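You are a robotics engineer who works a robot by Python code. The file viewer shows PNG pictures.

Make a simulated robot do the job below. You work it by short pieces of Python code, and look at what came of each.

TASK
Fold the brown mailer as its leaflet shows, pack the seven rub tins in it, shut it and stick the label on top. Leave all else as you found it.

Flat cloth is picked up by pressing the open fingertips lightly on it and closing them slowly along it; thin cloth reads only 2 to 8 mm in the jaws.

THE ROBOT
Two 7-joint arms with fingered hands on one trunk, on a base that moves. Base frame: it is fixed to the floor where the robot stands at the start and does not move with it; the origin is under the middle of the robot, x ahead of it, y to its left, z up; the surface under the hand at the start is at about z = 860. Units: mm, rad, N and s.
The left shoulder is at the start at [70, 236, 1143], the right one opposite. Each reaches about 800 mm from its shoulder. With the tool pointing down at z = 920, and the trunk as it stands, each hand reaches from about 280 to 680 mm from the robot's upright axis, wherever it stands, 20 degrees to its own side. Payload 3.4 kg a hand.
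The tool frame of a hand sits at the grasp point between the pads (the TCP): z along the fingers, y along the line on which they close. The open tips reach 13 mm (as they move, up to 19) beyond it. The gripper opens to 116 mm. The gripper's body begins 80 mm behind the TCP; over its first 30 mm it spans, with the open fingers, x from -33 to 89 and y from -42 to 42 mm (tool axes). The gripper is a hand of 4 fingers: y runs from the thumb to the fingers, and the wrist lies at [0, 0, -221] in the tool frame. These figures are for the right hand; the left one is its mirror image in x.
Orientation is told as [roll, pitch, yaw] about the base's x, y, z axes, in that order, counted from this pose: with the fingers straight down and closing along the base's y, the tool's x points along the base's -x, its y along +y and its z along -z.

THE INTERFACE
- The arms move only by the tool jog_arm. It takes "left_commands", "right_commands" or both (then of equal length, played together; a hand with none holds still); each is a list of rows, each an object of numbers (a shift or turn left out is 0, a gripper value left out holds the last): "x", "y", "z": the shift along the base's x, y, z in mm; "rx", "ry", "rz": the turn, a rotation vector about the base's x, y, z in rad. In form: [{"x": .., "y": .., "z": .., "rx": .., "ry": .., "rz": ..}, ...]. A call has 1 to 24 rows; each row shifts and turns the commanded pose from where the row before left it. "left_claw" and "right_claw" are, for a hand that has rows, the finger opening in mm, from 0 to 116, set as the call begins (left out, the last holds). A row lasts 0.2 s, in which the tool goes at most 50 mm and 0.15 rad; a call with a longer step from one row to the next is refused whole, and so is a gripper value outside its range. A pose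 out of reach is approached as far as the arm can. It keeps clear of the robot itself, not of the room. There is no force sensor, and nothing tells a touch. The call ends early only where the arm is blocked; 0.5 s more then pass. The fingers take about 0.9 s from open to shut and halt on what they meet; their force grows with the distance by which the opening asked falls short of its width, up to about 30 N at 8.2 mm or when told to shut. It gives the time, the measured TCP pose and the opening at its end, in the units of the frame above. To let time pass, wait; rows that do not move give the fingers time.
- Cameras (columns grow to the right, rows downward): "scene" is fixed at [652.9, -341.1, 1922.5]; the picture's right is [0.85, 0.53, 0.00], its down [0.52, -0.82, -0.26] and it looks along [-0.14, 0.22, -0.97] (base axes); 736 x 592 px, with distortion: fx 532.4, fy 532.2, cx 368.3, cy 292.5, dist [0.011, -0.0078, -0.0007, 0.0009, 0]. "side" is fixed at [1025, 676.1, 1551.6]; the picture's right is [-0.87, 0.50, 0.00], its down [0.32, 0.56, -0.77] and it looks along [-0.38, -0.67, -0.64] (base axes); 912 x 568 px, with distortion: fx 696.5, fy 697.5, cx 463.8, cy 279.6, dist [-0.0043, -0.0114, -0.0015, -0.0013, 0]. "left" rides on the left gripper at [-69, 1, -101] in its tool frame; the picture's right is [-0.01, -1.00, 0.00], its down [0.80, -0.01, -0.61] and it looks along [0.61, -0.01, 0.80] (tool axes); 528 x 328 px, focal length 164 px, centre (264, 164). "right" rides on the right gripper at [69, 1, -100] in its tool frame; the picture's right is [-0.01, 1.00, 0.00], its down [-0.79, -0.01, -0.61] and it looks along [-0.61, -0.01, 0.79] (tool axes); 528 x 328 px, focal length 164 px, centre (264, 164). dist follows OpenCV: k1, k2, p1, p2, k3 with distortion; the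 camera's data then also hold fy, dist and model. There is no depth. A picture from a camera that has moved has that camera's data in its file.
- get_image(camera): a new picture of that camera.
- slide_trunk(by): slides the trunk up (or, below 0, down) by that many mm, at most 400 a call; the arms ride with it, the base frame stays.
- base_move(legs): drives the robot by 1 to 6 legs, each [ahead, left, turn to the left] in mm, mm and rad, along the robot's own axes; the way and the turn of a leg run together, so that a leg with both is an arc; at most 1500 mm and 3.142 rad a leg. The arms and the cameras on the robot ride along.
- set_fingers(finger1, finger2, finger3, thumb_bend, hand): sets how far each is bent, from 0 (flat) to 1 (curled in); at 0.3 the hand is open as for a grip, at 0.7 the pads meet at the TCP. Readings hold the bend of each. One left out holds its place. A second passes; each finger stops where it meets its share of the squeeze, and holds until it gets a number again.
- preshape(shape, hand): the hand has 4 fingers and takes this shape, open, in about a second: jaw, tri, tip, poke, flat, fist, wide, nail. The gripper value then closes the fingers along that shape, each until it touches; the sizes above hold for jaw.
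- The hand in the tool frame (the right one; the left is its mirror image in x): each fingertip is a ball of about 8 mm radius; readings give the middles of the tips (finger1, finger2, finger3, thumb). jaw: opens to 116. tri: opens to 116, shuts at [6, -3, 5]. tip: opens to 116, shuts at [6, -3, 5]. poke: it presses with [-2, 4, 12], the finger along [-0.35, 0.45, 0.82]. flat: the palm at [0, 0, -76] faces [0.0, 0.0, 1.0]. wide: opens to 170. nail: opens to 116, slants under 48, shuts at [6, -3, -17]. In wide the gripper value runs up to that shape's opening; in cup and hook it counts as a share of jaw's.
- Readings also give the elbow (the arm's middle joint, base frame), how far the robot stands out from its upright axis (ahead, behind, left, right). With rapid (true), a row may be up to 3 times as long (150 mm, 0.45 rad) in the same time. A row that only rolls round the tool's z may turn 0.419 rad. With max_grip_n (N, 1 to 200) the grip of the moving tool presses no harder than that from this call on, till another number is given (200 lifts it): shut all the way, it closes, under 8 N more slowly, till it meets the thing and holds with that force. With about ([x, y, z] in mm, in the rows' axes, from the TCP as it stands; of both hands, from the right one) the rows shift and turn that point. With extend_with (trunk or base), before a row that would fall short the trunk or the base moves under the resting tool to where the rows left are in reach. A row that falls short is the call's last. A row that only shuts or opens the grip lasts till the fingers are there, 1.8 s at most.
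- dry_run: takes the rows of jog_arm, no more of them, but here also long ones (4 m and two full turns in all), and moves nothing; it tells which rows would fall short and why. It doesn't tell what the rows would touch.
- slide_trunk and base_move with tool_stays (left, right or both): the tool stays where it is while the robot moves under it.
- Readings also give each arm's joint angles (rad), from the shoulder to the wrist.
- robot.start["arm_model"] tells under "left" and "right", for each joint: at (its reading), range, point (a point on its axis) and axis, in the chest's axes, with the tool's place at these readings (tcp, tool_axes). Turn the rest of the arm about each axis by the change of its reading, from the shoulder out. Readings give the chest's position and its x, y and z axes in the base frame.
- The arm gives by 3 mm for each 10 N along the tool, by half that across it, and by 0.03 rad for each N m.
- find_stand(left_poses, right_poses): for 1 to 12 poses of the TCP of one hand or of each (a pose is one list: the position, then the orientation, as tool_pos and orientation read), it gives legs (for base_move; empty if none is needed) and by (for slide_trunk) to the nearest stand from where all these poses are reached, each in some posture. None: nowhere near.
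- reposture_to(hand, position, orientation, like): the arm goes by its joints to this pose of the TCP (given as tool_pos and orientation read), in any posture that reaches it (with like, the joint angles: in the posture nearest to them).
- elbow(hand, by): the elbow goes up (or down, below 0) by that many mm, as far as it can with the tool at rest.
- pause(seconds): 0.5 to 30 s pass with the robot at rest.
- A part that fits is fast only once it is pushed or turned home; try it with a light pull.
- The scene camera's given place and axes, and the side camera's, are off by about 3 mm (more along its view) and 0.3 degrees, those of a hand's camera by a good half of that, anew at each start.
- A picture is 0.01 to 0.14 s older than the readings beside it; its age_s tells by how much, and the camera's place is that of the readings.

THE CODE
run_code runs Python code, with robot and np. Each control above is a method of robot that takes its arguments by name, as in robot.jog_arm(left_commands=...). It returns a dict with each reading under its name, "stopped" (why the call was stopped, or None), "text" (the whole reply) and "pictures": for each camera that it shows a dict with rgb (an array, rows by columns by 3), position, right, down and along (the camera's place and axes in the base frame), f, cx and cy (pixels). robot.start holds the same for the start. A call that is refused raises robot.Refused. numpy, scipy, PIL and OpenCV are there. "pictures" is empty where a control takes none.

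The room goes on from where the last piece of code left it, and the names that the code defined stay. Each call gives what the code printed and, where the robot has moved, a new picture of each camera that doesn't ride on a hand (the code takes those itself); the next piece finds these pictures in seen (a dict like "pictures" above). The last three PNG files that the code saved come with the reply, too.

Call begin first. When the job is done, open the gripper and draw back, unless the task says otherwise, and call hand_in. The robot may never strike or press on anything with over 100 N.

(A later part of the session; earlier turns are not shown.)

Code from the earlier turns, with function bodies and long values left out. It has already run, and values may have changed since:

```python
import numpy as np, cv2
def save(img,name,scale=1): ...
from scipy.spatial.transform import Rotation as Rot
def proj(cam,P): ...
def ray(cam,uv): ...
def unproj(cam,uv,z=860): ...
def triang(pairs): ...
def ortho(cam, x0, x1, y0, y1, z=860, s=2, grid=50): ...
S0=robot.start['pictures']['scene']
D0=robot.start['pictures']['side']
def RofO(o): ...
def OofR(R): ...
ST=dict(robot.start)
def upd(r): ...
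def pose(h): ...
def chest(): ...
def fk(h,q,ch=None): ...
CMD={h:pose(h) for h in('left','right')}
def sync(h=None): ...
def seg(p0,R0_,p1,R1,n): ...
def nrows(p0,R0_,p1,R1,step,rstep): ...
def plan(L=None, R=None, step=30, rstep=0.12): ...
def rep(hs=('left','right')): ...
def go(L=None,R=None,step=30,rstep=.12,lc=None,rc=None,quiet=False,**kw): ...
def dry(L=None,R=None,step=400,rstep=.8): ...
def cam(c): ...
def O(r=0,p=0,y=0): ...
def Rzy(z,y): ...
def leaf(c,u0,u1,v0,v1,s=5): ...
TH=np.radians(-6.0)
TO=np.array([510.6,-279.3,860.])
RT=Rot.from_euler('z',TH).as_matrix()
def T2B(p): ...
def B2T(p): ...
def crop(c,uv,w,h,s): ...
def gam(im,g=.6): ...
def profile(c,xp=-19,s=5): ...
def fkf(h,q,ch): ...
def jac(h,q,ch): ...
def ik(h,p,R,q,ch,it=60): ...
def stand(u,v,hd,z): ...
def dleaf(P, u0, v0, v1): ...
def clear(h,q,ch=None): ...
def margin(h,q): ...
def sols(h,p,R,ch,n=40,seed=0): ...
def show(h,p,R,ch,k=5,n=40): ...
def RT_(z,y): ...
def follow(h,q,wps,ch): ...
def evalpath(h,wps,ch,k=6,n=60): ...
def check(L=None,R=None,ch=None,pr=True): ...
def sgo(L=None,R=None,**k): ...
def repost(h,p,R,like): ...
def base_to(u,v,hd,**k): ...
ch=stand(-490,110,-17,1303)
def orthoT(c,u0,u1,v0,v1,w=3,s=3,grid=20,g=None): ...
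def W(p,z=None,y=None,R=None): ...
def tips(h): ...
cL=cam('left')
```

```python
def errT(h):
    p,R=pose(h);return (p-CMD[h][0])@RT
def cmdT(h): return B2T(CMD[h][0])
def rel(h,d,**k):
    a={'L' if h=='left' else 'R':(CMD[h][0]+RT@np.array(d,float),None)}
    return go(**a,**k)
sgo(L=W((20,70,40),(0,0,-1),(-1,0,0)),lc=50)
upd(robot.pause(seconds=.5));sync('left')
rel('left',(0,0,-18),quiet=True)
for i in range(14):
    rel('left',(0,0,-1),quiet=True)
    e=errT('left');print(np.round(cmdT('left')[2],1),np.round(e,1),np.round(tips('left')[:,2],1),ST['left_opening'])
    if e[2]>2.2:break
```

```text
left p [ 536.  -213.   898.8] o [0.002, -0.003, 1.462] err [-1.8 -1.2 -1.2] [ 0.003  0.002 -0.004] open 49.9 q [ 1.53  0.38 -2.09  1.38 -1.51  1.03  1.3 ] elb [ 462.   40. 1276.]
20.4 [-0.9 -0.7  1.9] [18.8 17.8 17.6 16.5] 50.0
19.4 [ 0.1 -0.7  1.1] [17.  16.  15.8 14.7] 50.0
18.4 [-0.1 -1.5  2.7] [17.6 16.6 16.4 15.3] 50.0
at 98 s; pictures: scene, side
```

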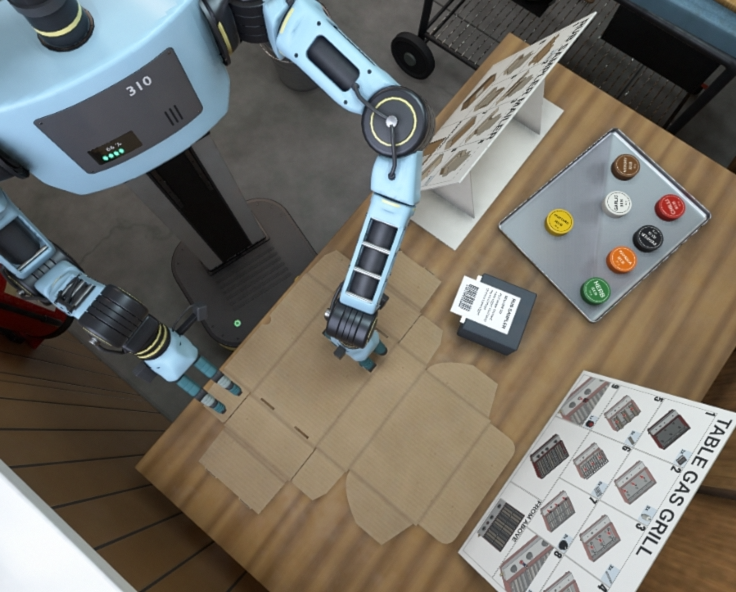

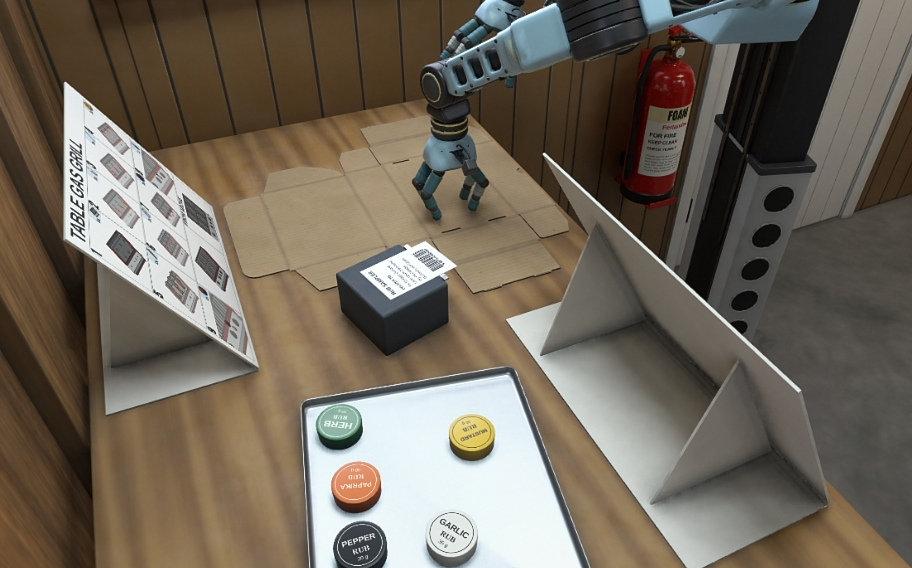

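```python
for i in range(11):
    rel('left',(0,0,-1),quiet=True)
    e=errT('left');print(np.round(cmdT('left')[2],1),np.round(e,1),np.round(tips('left')[:,2],1),ST['left_opening'],np.array(ST['left_fingertips'])[:,2])
    if e[2]>4.5:break
```

```text
17.4 [-0.9 -2.   1.9] [15.8 14.8 14.6 13.5] 50.0 [3.6 4.5 4.6 5.8]
16.4 [-0.5 -0.9  1.4] [14.3 13.3 13.1 12. ] 50.0 [3.6 4.5 4.6 5.8]
15.4 [ 1.4 -0.7  1.1] [13.  12.  11.8 10.7] 50.0 [3.6 4.5 4.6 5.8]
14.4 [ 1.6 -0.5  2. ] [12.9 11.9 11.7 10.6] 49.9 [3.6 4.5 4.6 5.8]
13.4 [ 1.2 -0.5  2.8] [12.5 12.1 11.7 10.6] 50.1 [3.6 3.9 4.6 5.8]
12.4 [ 1.4 -0.5  3.8] [12.6 12.3 13.  10.5] 50.1 [3.6 3.8 3.2 5.8]
11.4 [ 1.2 -0.4  5. ] [11.8 10.5 11.3 10.5] 49.9 [4.7 6.  5.  5.8]
at 102 s; pictures: scene, side
```

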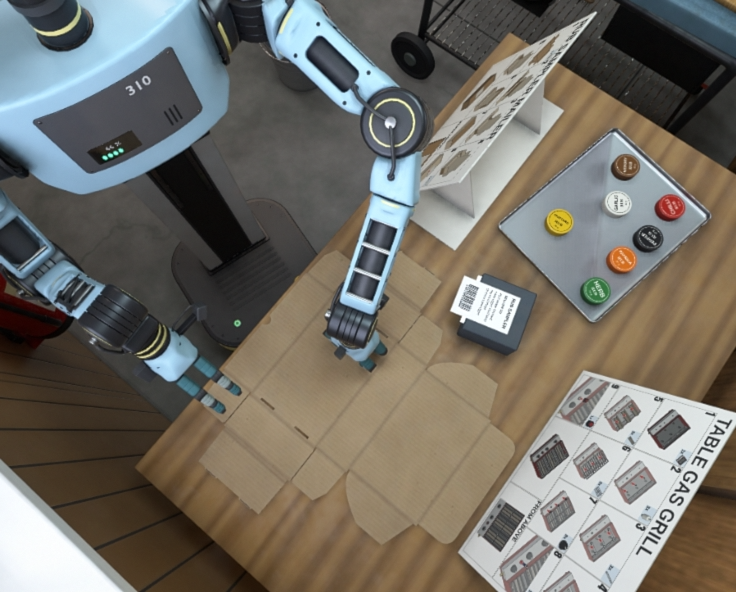

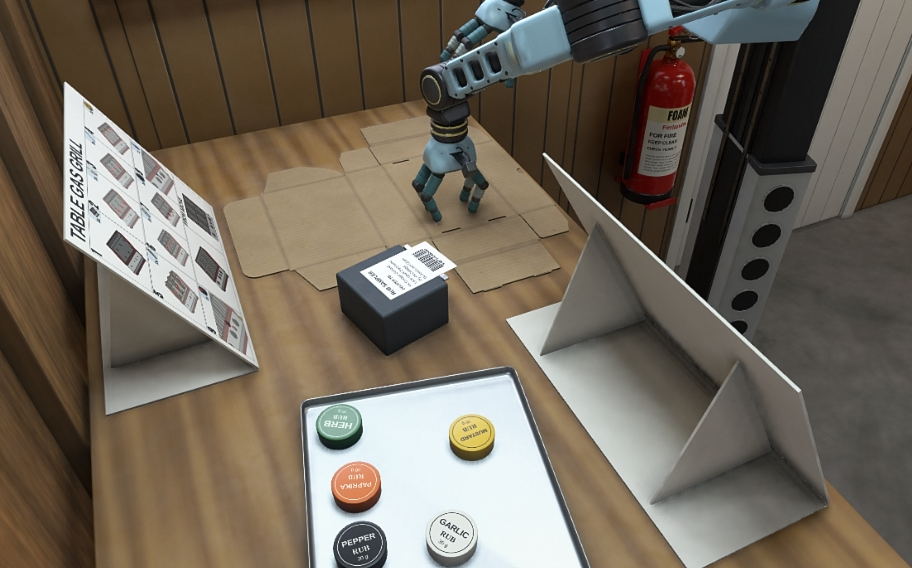

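```python
rel('left',(0,0,1.2),quiet=True)
CMD['left']=(CMD['left'][0]+RT@np.array([0,-1,1.5]),CMD['left'][1])  # offset seen in free air
rel('left',(-35,0,0),step=6)
print(errT('left'))
s=cam('scene');save(orthoT(s,-220,400,-310,310,s=2),'a.png')
```

```text
left p [ 503.9 -211.   876.8] o [-0.001, -0.004, 1.462] err [ 1.1 -0.1  2.7] [ 0.001 -0.003  0.002] open 51.5 q [ 1.5   0.38 -2.13  1.47 -1.59  0.98  1.42] elb [ 462.   40. 1268.]
[1.11338593 0.05269487 2.7       ]
at 104 s; pictures: scene, side, a.png
```

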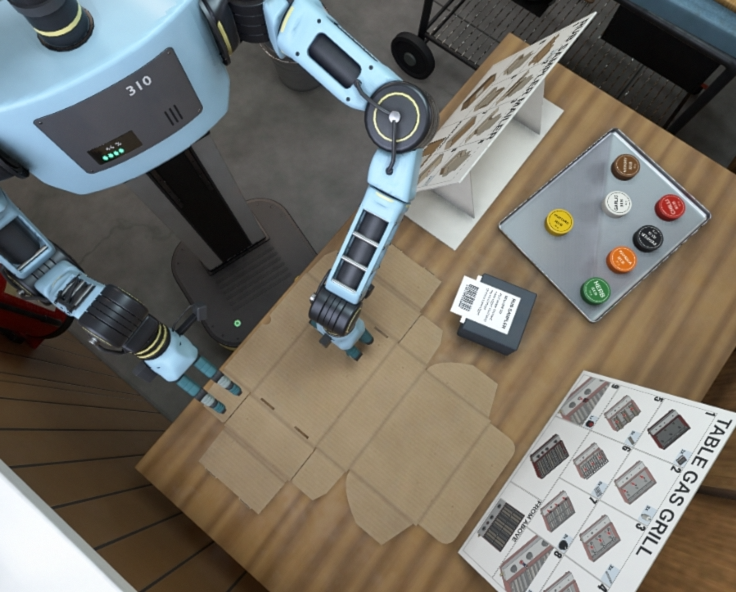

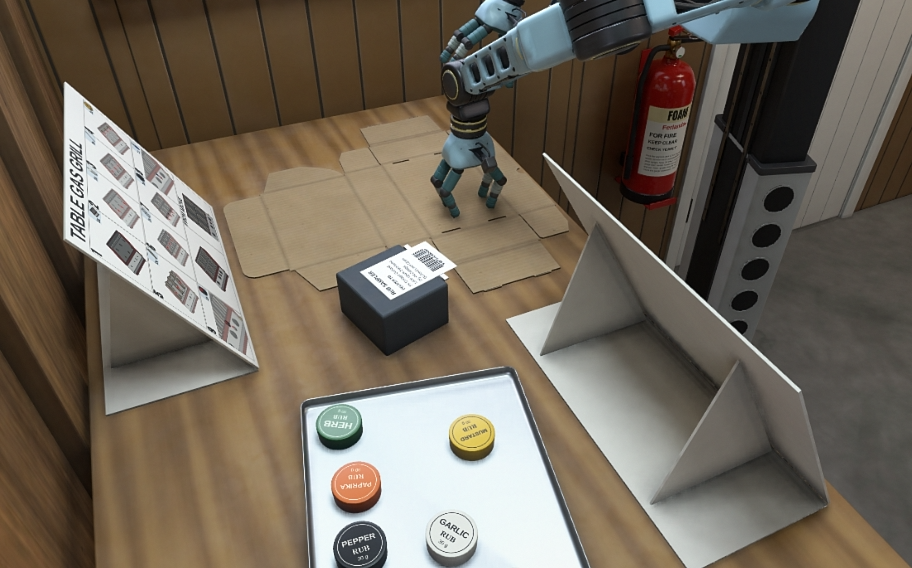

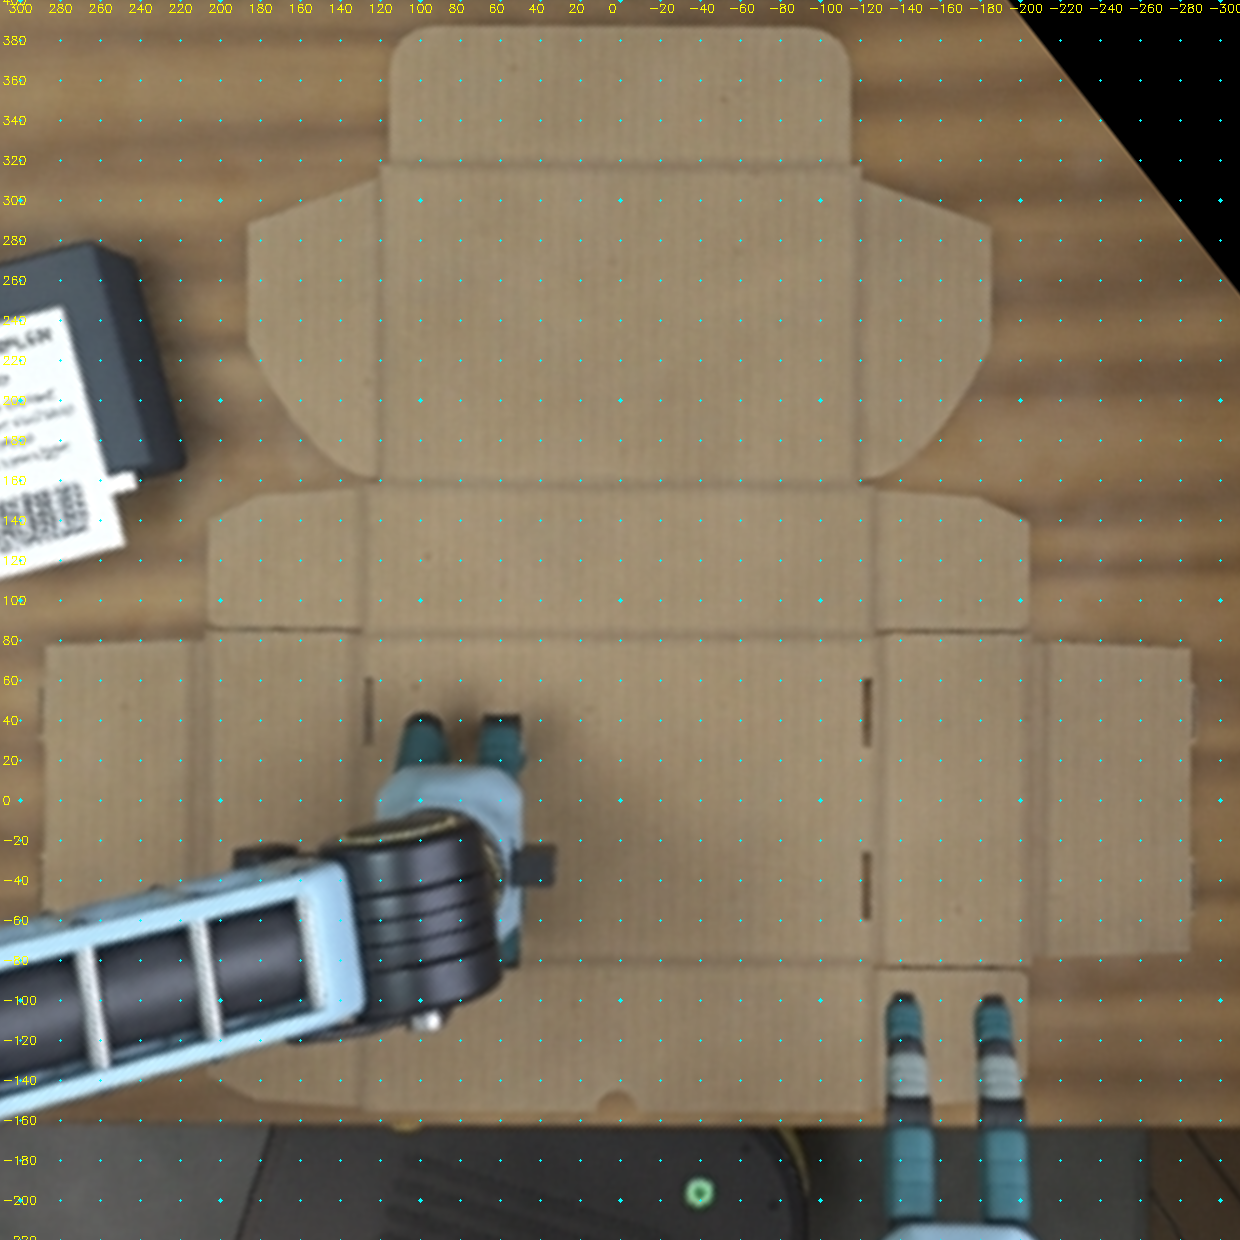

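```python
rel('left',(0,0,15),quiet=True)
sgo(L=W((5,30,30),(0,0,-1),(-1,0,0)),lc=116);upd(robot.pause(seconds=.5))
rel('left',(0,0,-12),quiet=True);print(errT('left'),tips('left')[:,2])
rel('left',(0,0,-4),quiet=True);print(errT('left'),tips('left')[:,2])
rel('left',(-20,0,0),step=4)
print(errT('left'),ST['left_fingertips'])
s=cam('scene');save(orthoT(s,-220,400,-310,310,s=2),'a.png')
```

```text
left p [ 517.8 -250.   889.9] o [0.005, 0.001, 1.47] err [-0.9 -0.  -0.1] [-0.     0.005  0.004] open 115.4 q [ 1.48  0.26 -2.06  1.29 -1.51  1.04  1.34] elb [ 452.   12. 1263.]
[0.93520104 0.5879615  0.3       ] [13.35883248 14.93612268 13.24003252 13.76372867]
[-0.11158508  0.98069398  0.6       ] [ 9.65883248 11.23612268  9.54003252  9.46323258]
left p [ 500.6 -247.7  874.4] o [0.0, 0.004, 1.469] err [1.8 0.2 0.4] [-0.004  0.     0.003] open 115.8 q [ 1.47  0.25 -2.11  1.33 -1.54  0.99  1.41] elb [ 451.    6. 1260.]
[1.75168161 0.38160726 0.4       ] [[-19.2, 66.7, 5.2], [19.7, 66.1, 4.7], [18.8, -67.3, 5.5], [-19.5, -66.0, 5.3]]
at 109 s; pictures: scene, side, a.png
```

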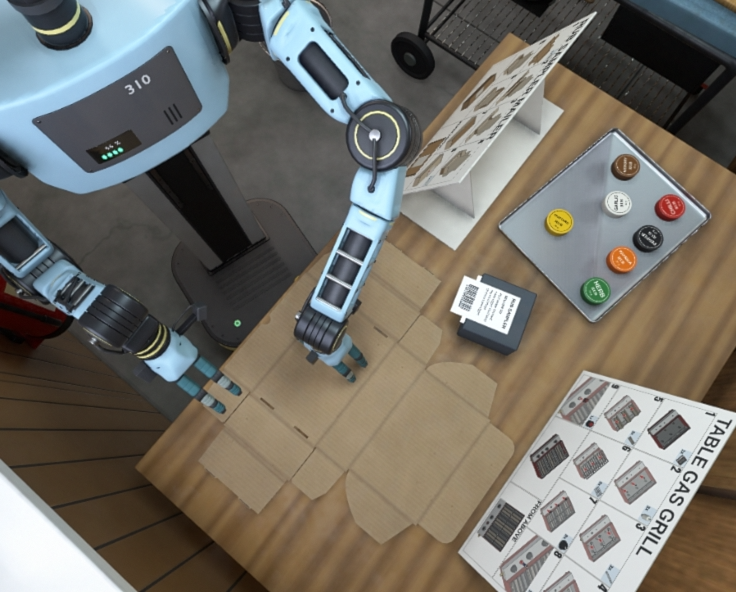

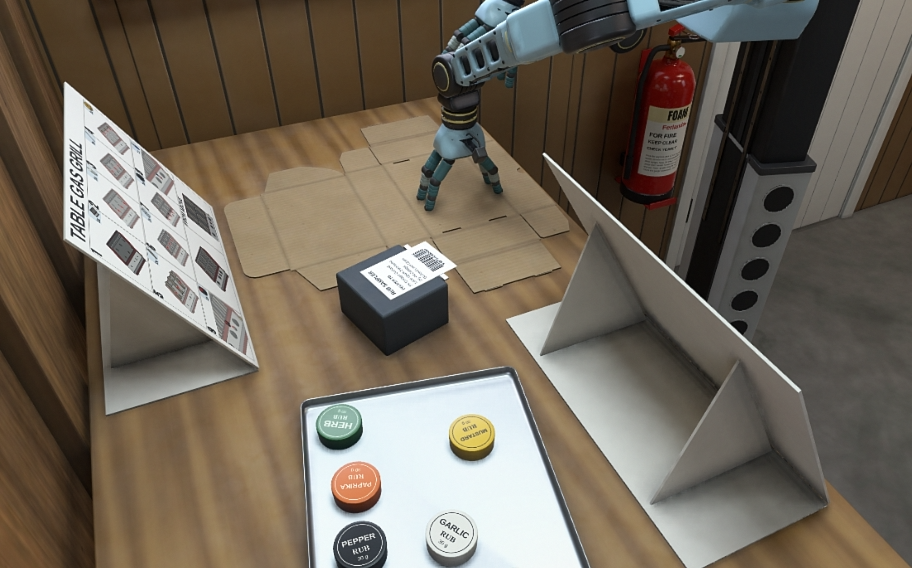

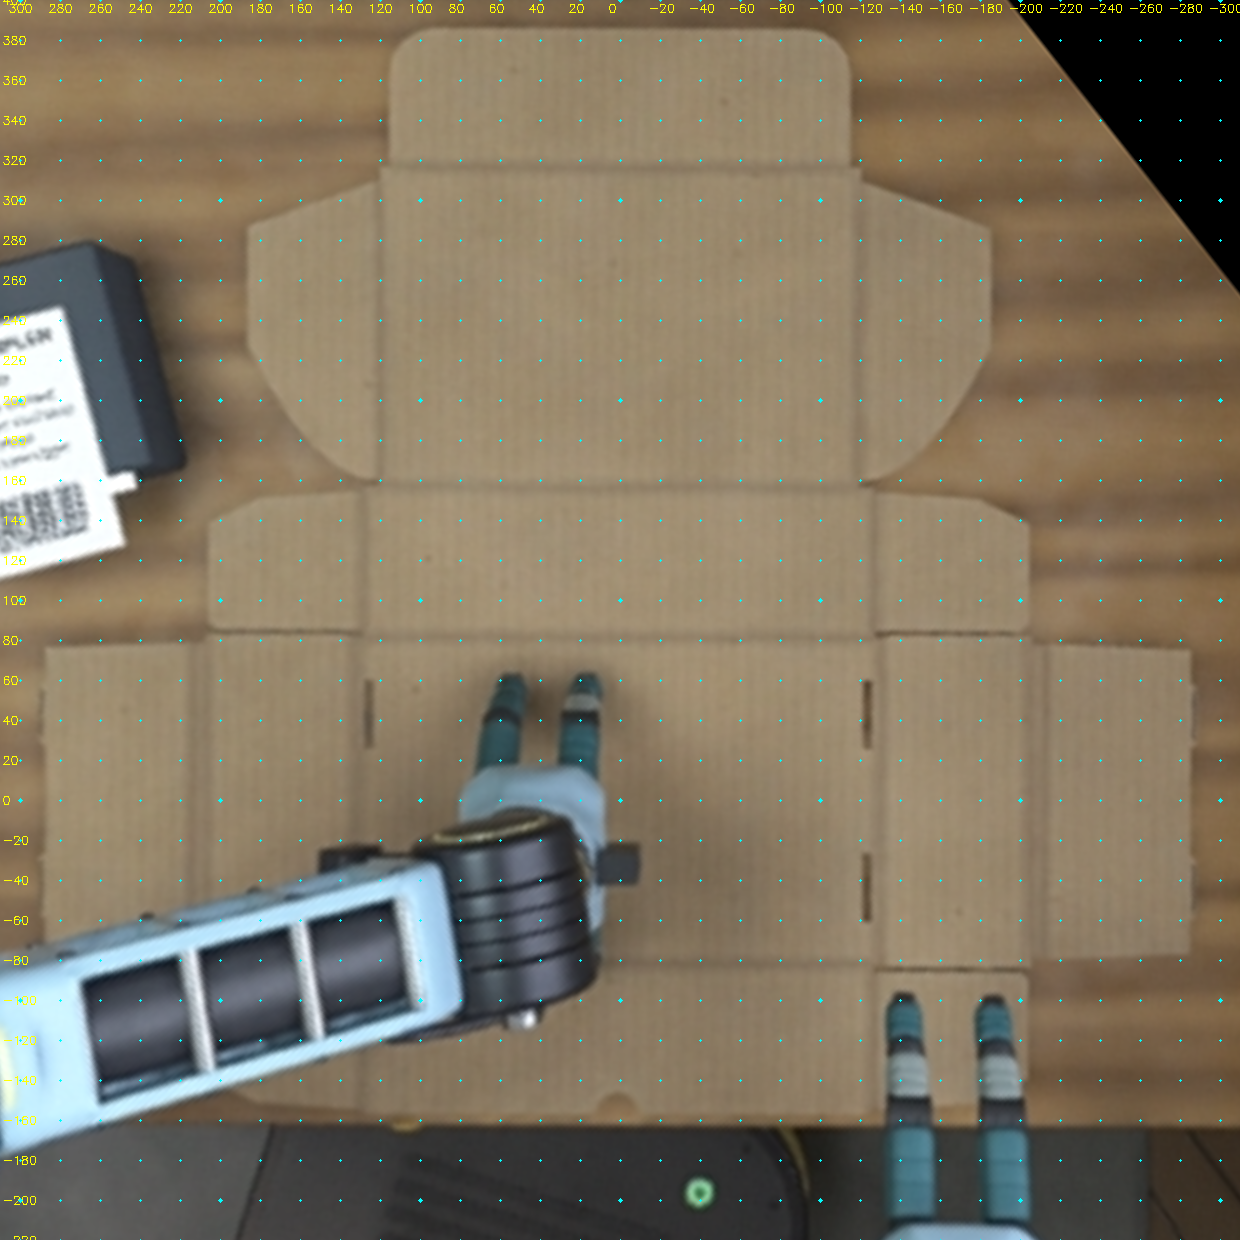

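```python
rel('left',(0,0,10),quiet=True);rel('left',(25,0,0),quiet=True);rel('left',(0,0,-10),quiet=True)
for i in range(3):
    rel('left',(0,0,-1),quiet=True);print(np.round(errT('left'),1),np.round(tips('left')[:,2],1))
rel('left',(-25,0,0),step=4)
print(errT('left'),ST['left_fingertips'])
s=cam('scene');save(orthoT(s,-220,400,-310,310,s=2),'a.png')
```

```text
[ 0.8 -0.2  0.6] [9.4 8.6 9.4 8.3]
[1.3 1.1 2.6] [10.5  9.2 10.4 11.1]
[1.4 1.1 3.4] [10.2 10.3 11.  10.9]
left p [ 500.4 -248.1  874.5] o [-0.001, 0.004, 1.471] err [ 1.6 -0.2  3.5] [-0.004 -0.001  0.005] open 115.9 q [ 1.46  0.25 -2.11  1.33 -1.55  0.99  1.41] elb [ 451.   10. 1262.]
[ 1.59458861 -0.03710719  3.5       ] [[-18.5, 66.3, 5.7], [19.0, 66.0, 5.0], [18.6, -66.8, 5.2], [-19.0, -67.0, 5.8]]
at 115 s; pictures: scene, side, a.png
```

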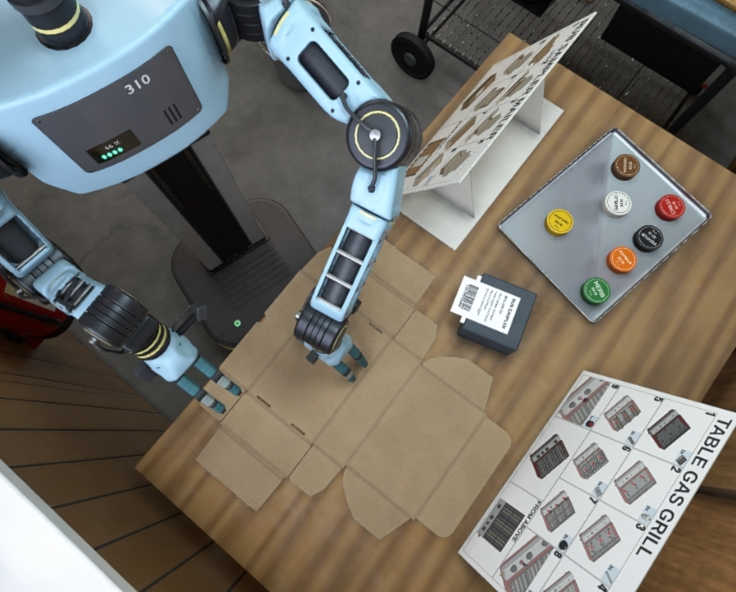

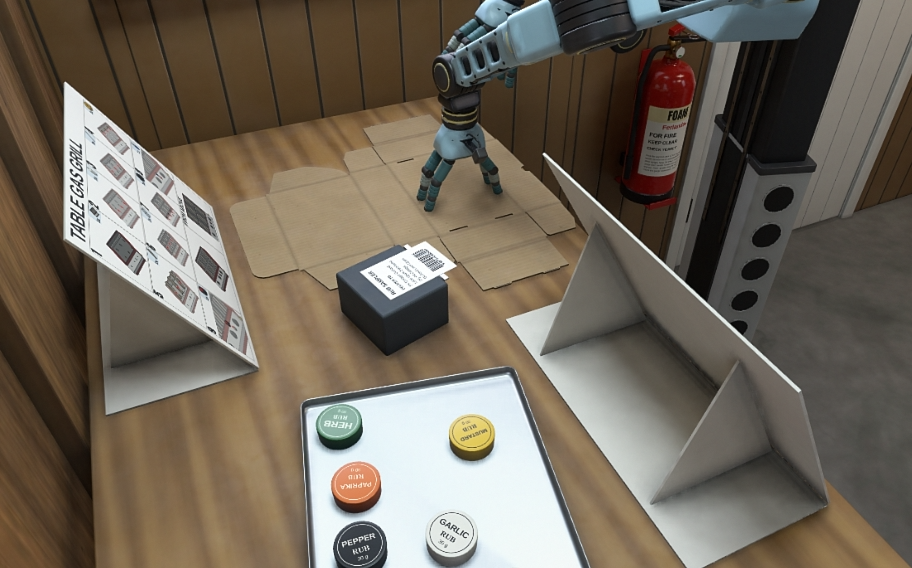

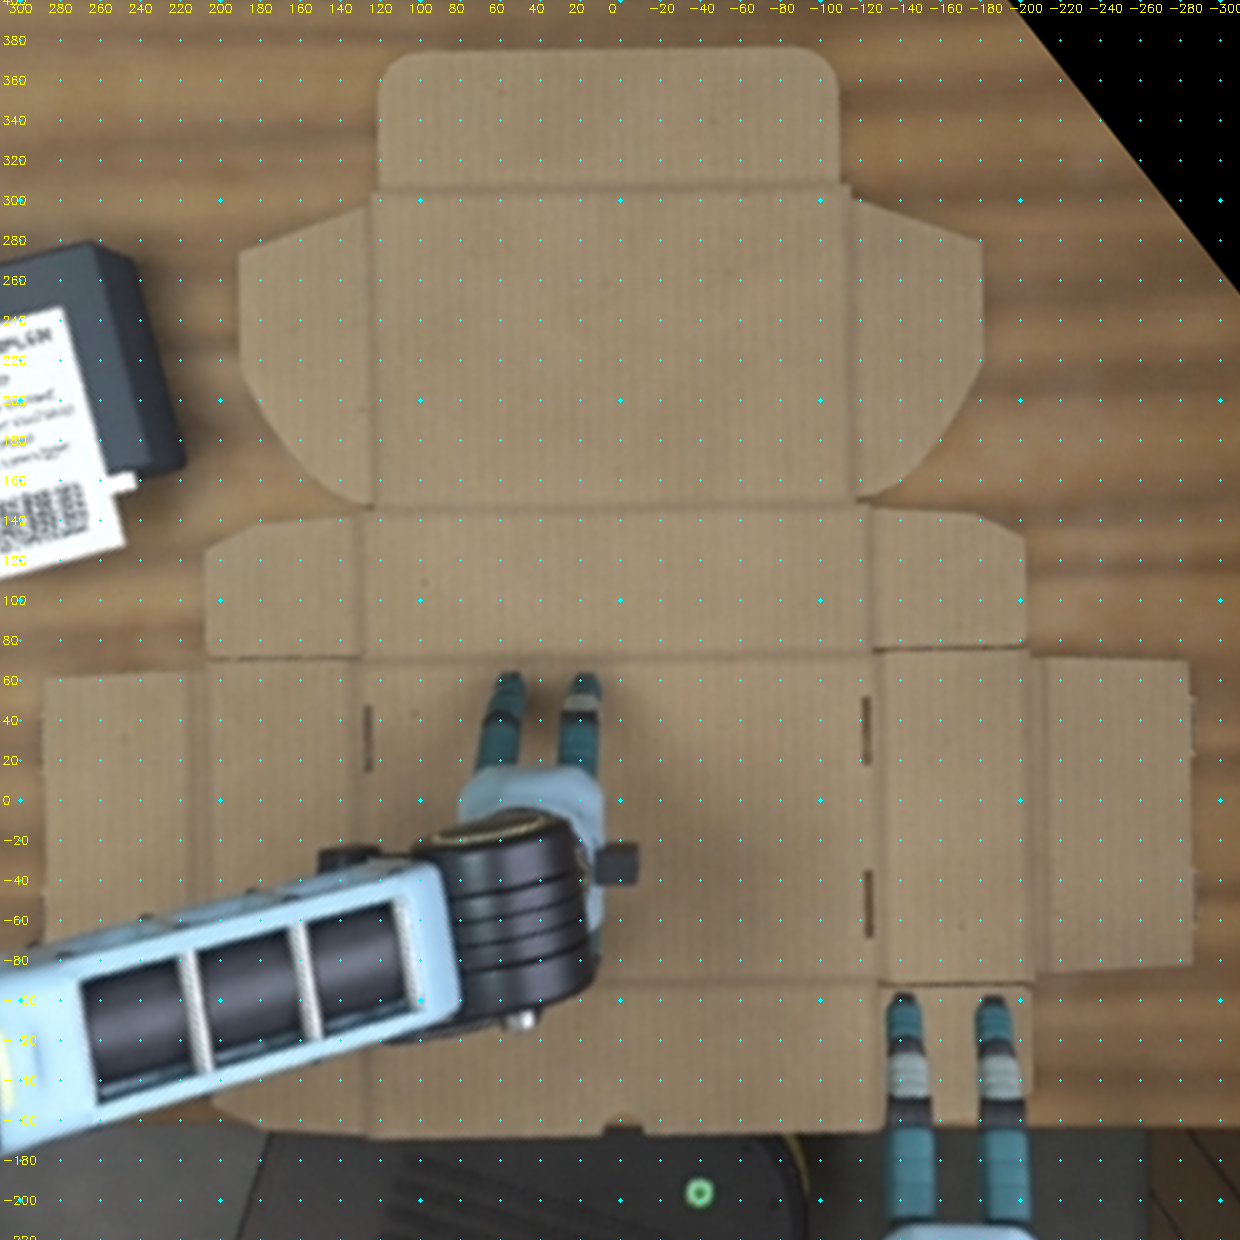

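```python
rel('left',(0,0,25),quiet=True)
sgo(L=W((30,10,35),(0,0,-1),(0,1,0)))
upd(robot.set_fingers(finger1=.12,finger2=.12,finger3=.12,thumb_bend=.12,hand='left'));upd(robot.pause(seconds=.5));print(ST['left_fingertips'])
zt=np.mean(np.array(ST['left_fingertips'])[:,2])
go(L=W((30,10,zt+14)))
for i in range(7):
    rel('left',(0,0,-1),quiet=True);print(np.round(errT('left'),1),np.round(tips('left')[:,2],1))
rel('left',(-20,0,0),step=4)
print(errT('left'),ST['left_fingertips'])
s=cam('scene');save(orthoT(s,-220,400,-310,310,s=2),'a.png')
```

```text
left p [ 540.2 -270.7  895.3] o [0.0, 0.002, -0.105] err [-1.3  1.8  0.3] [ 0.     0.002 -0.   ] open 116.0 q [ 1.42  0.18 -1.99  1.08 -1.5   1.11 -0.35] elb [ 446.  -13. 1250.]
[[-18.3, 82.3, -4.0], [19.4, 82.6, -2.7], [18.8, -81.3, -3.7], [-19.2, -83.5, -4.1]]
left p [ 540.9 -273.4  869.5] o [0.0, 0.002, -0.103] err [-0.6 -0.9 -0.9] [0.    0.002 0.002] open 149.8 q [ 1.36  0.14 -2.    1.   -1.5   1.08 -0.37] elb [ 438.  -20. 1234.]
[-0.8 -0.7 -0.5] [12.9 11.6 12.9 13. ]
[-2.3 -0.6 -1.5] [10.9  9.6 10.9 11. ]
[-2.  -0.5 -0.9] [10.5 10.4 10.5 10.6]
[-0.8  0.   0.5] [11.3 10.7 11.  11.1]
[-0.6 -0.5  1.1] [11.  10.3 10.8 10.3]
[-0.7 -0.5  2. ] [10.8 10.1 10.8 10.3]
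[-0.8 -0.5  0.9] [9.3 7.9 8.3 8.2]
left p [ 521.3 -271.1  866. ] o [0.0, -0.003, -0.102] err [-0.3 -0.7  2.6] [-0.    -0.003  0.003] open 150.6 q [ 1.37  0.16 -2.02  1.09 -1.54  1.05 -0.29] elb [ 439.  -18. 1238.]
[-0.21574912 -0.7264659   2.625     ] [[-19.0, 83.6, -4.0], [19.7, 84.0, -5.2], [19.7, -83.0, -3.7], [-19.0, -82.4, -3.7]]
at 126 s; pictures: scene, side, a.png
```

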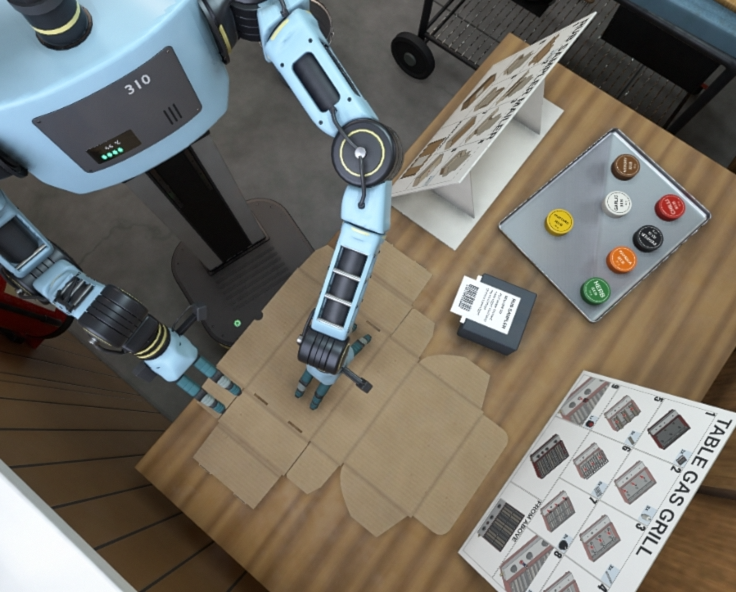

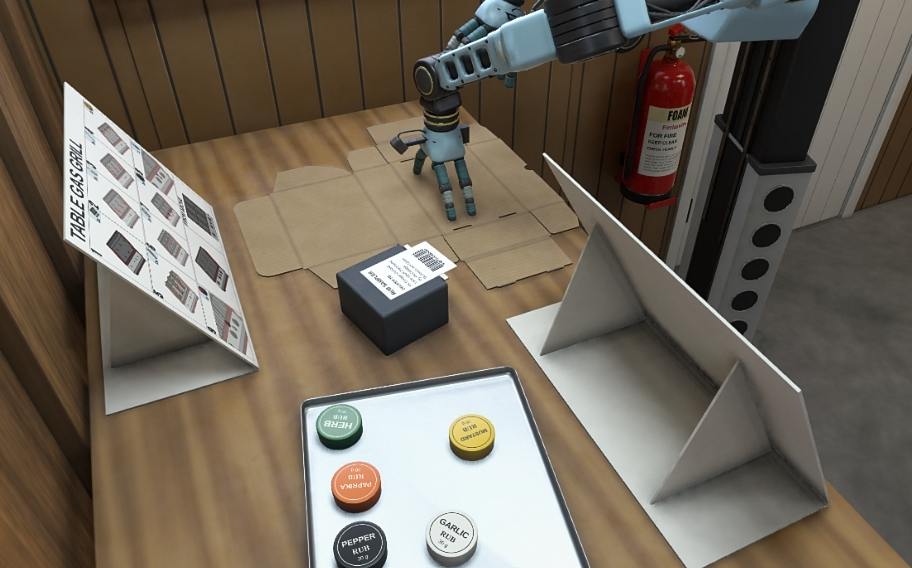

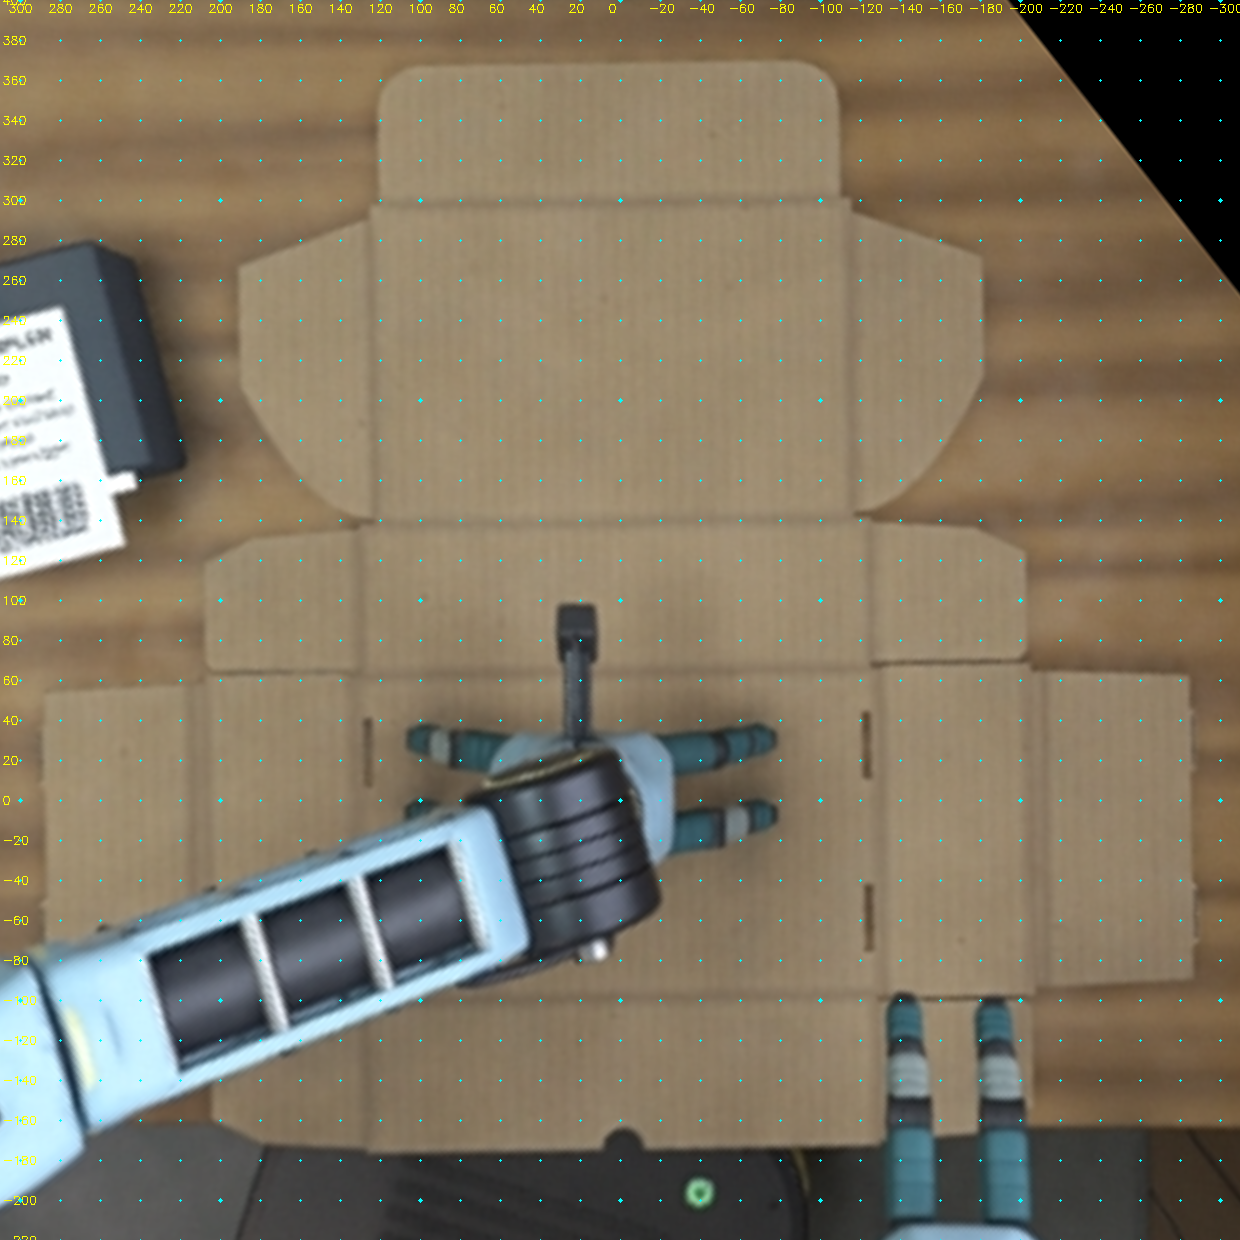

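```python
rel('left',(0,0,-1),quiet=True)
rel('left',(-30,0,0),step=4)
rel('left',(0,0,20),quiet=True)
rel('left',(25,0,0),quiet=True)
s=cam('scene');save(orthoT(s,-220,400,-310,310,s=2),'a.png')
```

```text
left p [ 492.8 -267.6  865.1] o [0.003, 0.0, -0.103] err [ 1.  -0.3  2.7] [ 0.003 -0.     0.002] open 150.4 q [ 1.42  0.18 -2.08  1.25 -1.55  1.02 -0.16] elb [ 444.  -11. 1249.]
at 130 s; pictures: scene, side, a.png
```

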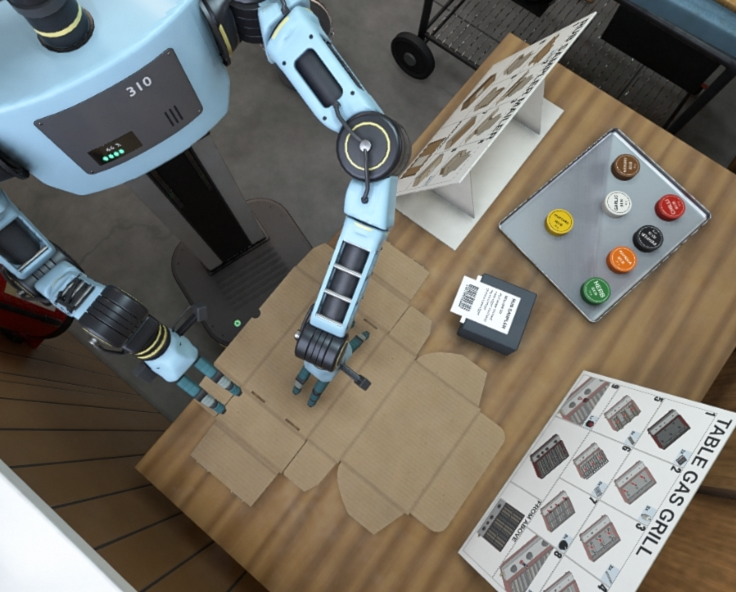

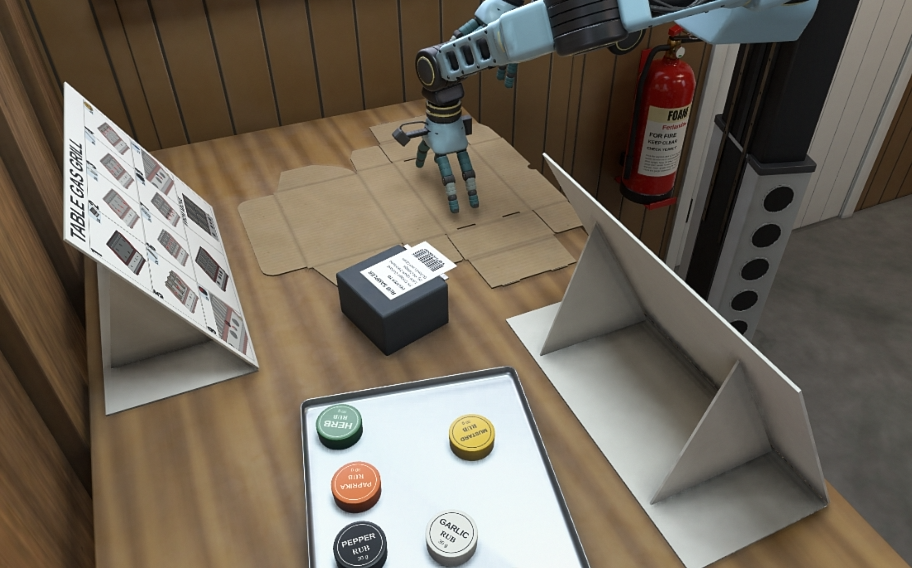

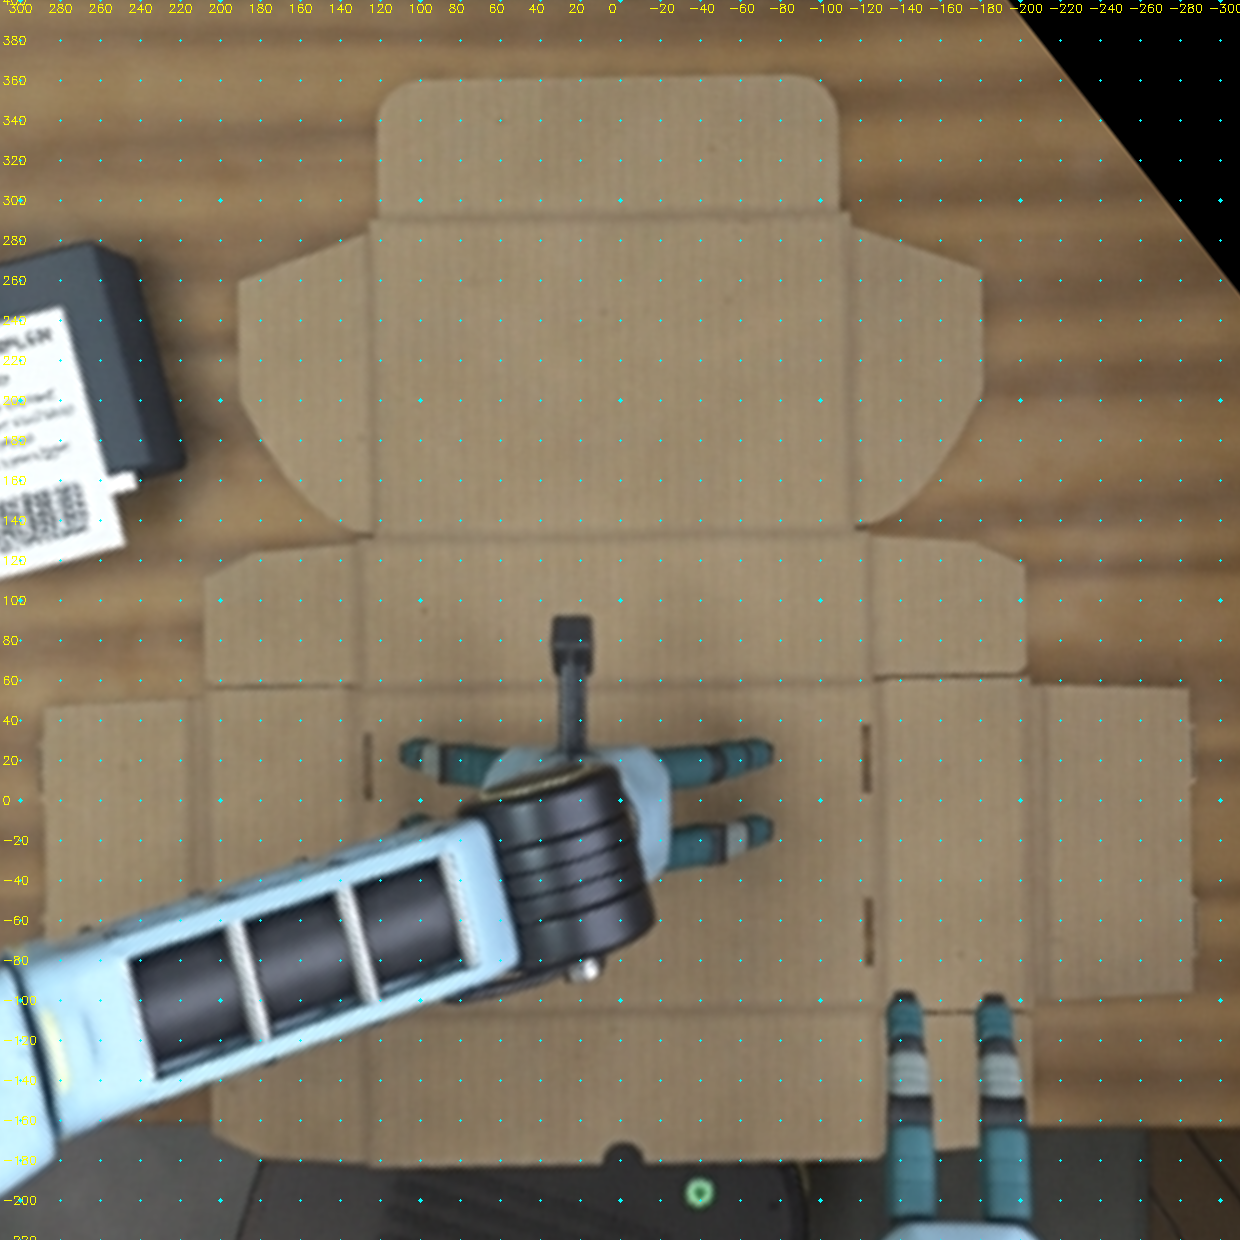

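```python
def fixcam(c,name):
    c=dict(c);c['position']=np.array(c['position'],float)+RT@np.array(COFF[name],float);return c
COFF={'scene':(-2.5,-4.5,0),'side':(0,0,0),'left':(0,0,0),'right':(0,0,0)}
a=cv2.cvtColor(orthoT(fixcam(S0,'scene'),-100,100,-200,140,s=2,grid=0),cv2.COLOR_RGB2GRAY).astype(np.float32)
b=cv2.cvtColor(orthoT(D0,-100,100,-200,140,s=2,grid=0),cv2.COLOR_RGB2GRAY).astype(np.float32)
hp=lambda x:x-cv2.GaussianBlur(x,(0,0),8)
m=cv2.matchTemplate(hp(b),hp(a)[30:-30,60:-90],cv2.TM_CCOEFF_NORMED);iy,ix=np.unravel_index(m.argmax(),m.shape);print(iy-30,ix-60,m.max())
COFF['side']=((iy-30)/2,(ix-60)/2,0)
def cam(c): return fixcam(robot.get_image(camera=c)['pictures'][c],c)
# box model, box frame: origin floor centre on table, hinge at w=1.5
BX=dict(u=-27.,v=-4.,a=1.0)
ANG={k:0. for k in['F','B','lid','tuck','dL','dR','eFL','eFR','eBL','eBR','sL','sR','rL','rR','iL','iR']}
def X2T(p): 
    return np.asarray(p,float)@Rot.from_euler('z',BX['a'],degrees=True).as_matrix().T+[BX['u'],BX['v'],0]
def T2X(p): return (np.asarray(p,float)-[BX['u'],BX['v'],0])@Rot.from_euler('z',BX['a'],degrees=True).as_matrix()
def hinge(pt,ax,ang):
    R=Rot.from_rotvec(np.array(ax,float)*np.radians(ang)).as_matrix();T=np.eye(4);T[:3,:3]=R;pt=np.array(pt,float);T[:3,3]=pt-R@pt;return T
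def panels(A=None):
    A={**ANG,**(A or {})};h=1.5;P={};I=np.eye(4)
    def add(n,T,pts): P[n]=(np.array([[x,y,h,1] for x,y in pts])@T.T)[:,:3];P['T'+n]=T
    add('floor',I,[(-81,-131),(81,-131),(81,131),(-81,131)])
    F=hinge((-81,0,h),(0,1,0),A['F']);add('F',F,[(-81,-127),(-155,-127),(-155,127),(-81,127)])
    B=hinge((81,0,h),(0,-1,0),A['B']);add('B',B,[(81,-127),(157,-127),(157,127),(81,127)])
    Ld=B@hinge((157,0,h),(0,-1,0),A['lid']);add('lid',Ld,[(157,-119),(316,-119),(316,119),(157,119)])
    add('tuck',Ld@hinge((316,0,h),(0,-1,0),A['tuck']),[(316,-115),(366,-115),(381,-109),(387,-94),(387,94),(381,109),(366,115),(316,115)])
    for n,s in(('L',1),('R',-1)):
        add('d'+n,Ld@hinge((0,119*s,h),(s,0,0),A['d'+n]),[(x,y*s) for x,y in[(160,119),(165,135),(192,164),(228,186),(288,186),(310,119)]])
        add('eF'+n,F@hinge((0,127*s,h),(s,0,0),A['eF'+n]),[(x,y*s) for x,y in[(-85,127),(-85,204),(-139,204),(-151,180),(-154,127)]])
        add('eB'+n,B@hinge((0,127*s,h),(s,0,0),A['eB'+n]),[(x,y*s) for x,y in[(85,127),(85,204),(139,204),(151,180),(154,127)]])
        S=hinge((0,131*s,h),(s,0,0),A['s'+n]);add('s'+n,S,[(x,y*s) for x,y in[(-83,131),(-83,205),(83,205),(83,131)]])
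        Rr=S@hinge((0,205*s,h),(s,0,0),A['r'+n]);add('r'+n,Rr,[(x,y*s) for x,y in[(-79,205),(-79,213),(79,213),(79,205)]])
        add('i'+n,Rr@hinge((0,213*s,h),(s,0,0),A['i'+n]),[(x,y*s) for x,y in[(-78,213),(-76,286),(76,286),(78,213)]])
    return P
def X2B(p): return TO+X2T(p)@RT.T
def view(c,ctr=(0,0,50),wd=330,ht=260,s=3,A=None,ov=True,g=None):
    uv=proj(c,X2B(ctr));im=np.ascontiguousarray(crop(c,uv,wd,ht,s))
    if g: im=np.ascontiguousarray(gam(im,g))
    if ov:
        for n,p in panels(A).items():
            if n[0]=='T':continue
            q=proj(c,X2B(p))
            if (np.abs(q)>5000).any():continue
            q=(q-uv+[wd/2,ht/2])*s
            cv2.polylines(im,[np.round(q*8).astype(np.int32)],True,(0,255,255),1,cv2.LINE_AA,3)
    return im
def hview(c,s=3,A=None,ov=True,g=.75):
    im=np.ascontiguousarray(gam(crop(c,(264,164),528,328,s),g))
    if ov:
        for n,p in panels(A).items():
            if n[0]=='T':continue
            for a,b in zip(p,np.roll(p,1,0)):
                q=proj(c,X2B(np.linspace(a,b,8)))*s
                for q0,q1 in zip(q[:-1],q[1:]):
                    if max(np.abs(q0).max(),np.abs(q1).max())<8000: cv2.line(im,tuple(np.round(q0*8).astype(int).tolist()),tuple(np.round(q1*8).astype(int).tolist()),(0,255,255),1,cv2.LINE_AA,3)
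    return im
def both(name='a.png',ctr=(30,0,50),ov=True,A=None,wd=330,ht=280,s=2.6):
    global cS,cD
    cS=cam('scene');cD=cam('side');save(np.hstack([view(cS,ctr,wd,ht,s,A,ov),view(cD,ctr,wd,ht,s,A,ov)]),name)
def RX_(z,y): return RT@Rot.from_euler('z',BX['a'],degrees=True).as_matrix()@Rzy(z,y)
def WX(p,R,t=(0,0,0)): return (X2B(p)-R@np.array(t,float),R)
def tipsX(h): return T2X(tips(h))
def setf(h,f1,f2=None,f3=None,th=None):
    f2=f1 if f2 is None else f2;f3=f1 if f3 is None else f3;th=f3 if th is None else th
    upd(robot.set_fingers(finger1=f1,finger2=f2,finger3=f3,thumb_bend=th,hand=h));upd(robot.pause(seconds=.6));return np.array(ST[h+'_fingertips'])
sd=lambda a:np.sin(np.radians(a));cd=lambda a:np.cos(np.radians(a))
Rh=RX_((0,0,-1),(0,1,0))
sgo(L=[WX((42,15,22),Rh),WX((42,15,8),Rh)]);rel('left',(0,0,-6),step=2)
Rf=RX_((sd(55),0,-cd(55)),(1,0,0));tl=(0,-37.5,4.5)
wp=[WX((-190,-60,100),Rf,tl),WX((-190,-60,-22),Rf,tl)]
check(R=wp)
sgo(R=wp,rc=60);print(np.round(tipsX('right'),1))
both();save(hview(cam('right')),'r.png')
```

```text
-10 -6 0.82927054
left p [ 525.9 -270.1  866.2] o [0.001, 0.001, -0.085] err [-0.6 -0.9 -1.8] [0.001 0.001 0.002] open 149.7 q [ 1.39  0.16 -2.04  1.09 -1.5   1.05 -0.29] elb [ 443.  -16. 1243.]
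left p [ 526.2 -271.2  864.1] o [-0.002, 0.003, -0.086] err [-0.3 -2.   2.1] [-0.002  0.003  0.001] open 149.9 q [ 1.38  0.16 -2.04  1.08 -1.5   1.05 -0.3 ] elb [ 441.  -16. 1235.]
check right reach False margin 0.04 ('tab', 63) qend [-0.73  0.23 -0.44  2.13 -0.48 -0.45  0.42]
check right reach False margin 0.04 ('tab', 63) qend [-0.73  0.23 -0.44  2.13 -0.48 -0.45  0.42]
Traceback (most recent call last):
  File "code26", line 72, in <module>
    sgo(R=wp,rc=60);print(np.round(tipsX('right'),1))
    ~~~^^^^^^^^^^^^
  File "code14", line 16, in sgo
    if not check(L,R,pr=False): raise RuntimeError('check failed')
                                ^^^^^^^^^^^^^^^^^^^^^^^^^^^^^^^^^^
RuntimeError: check failed
at 132 s; pictures: scene, side
```

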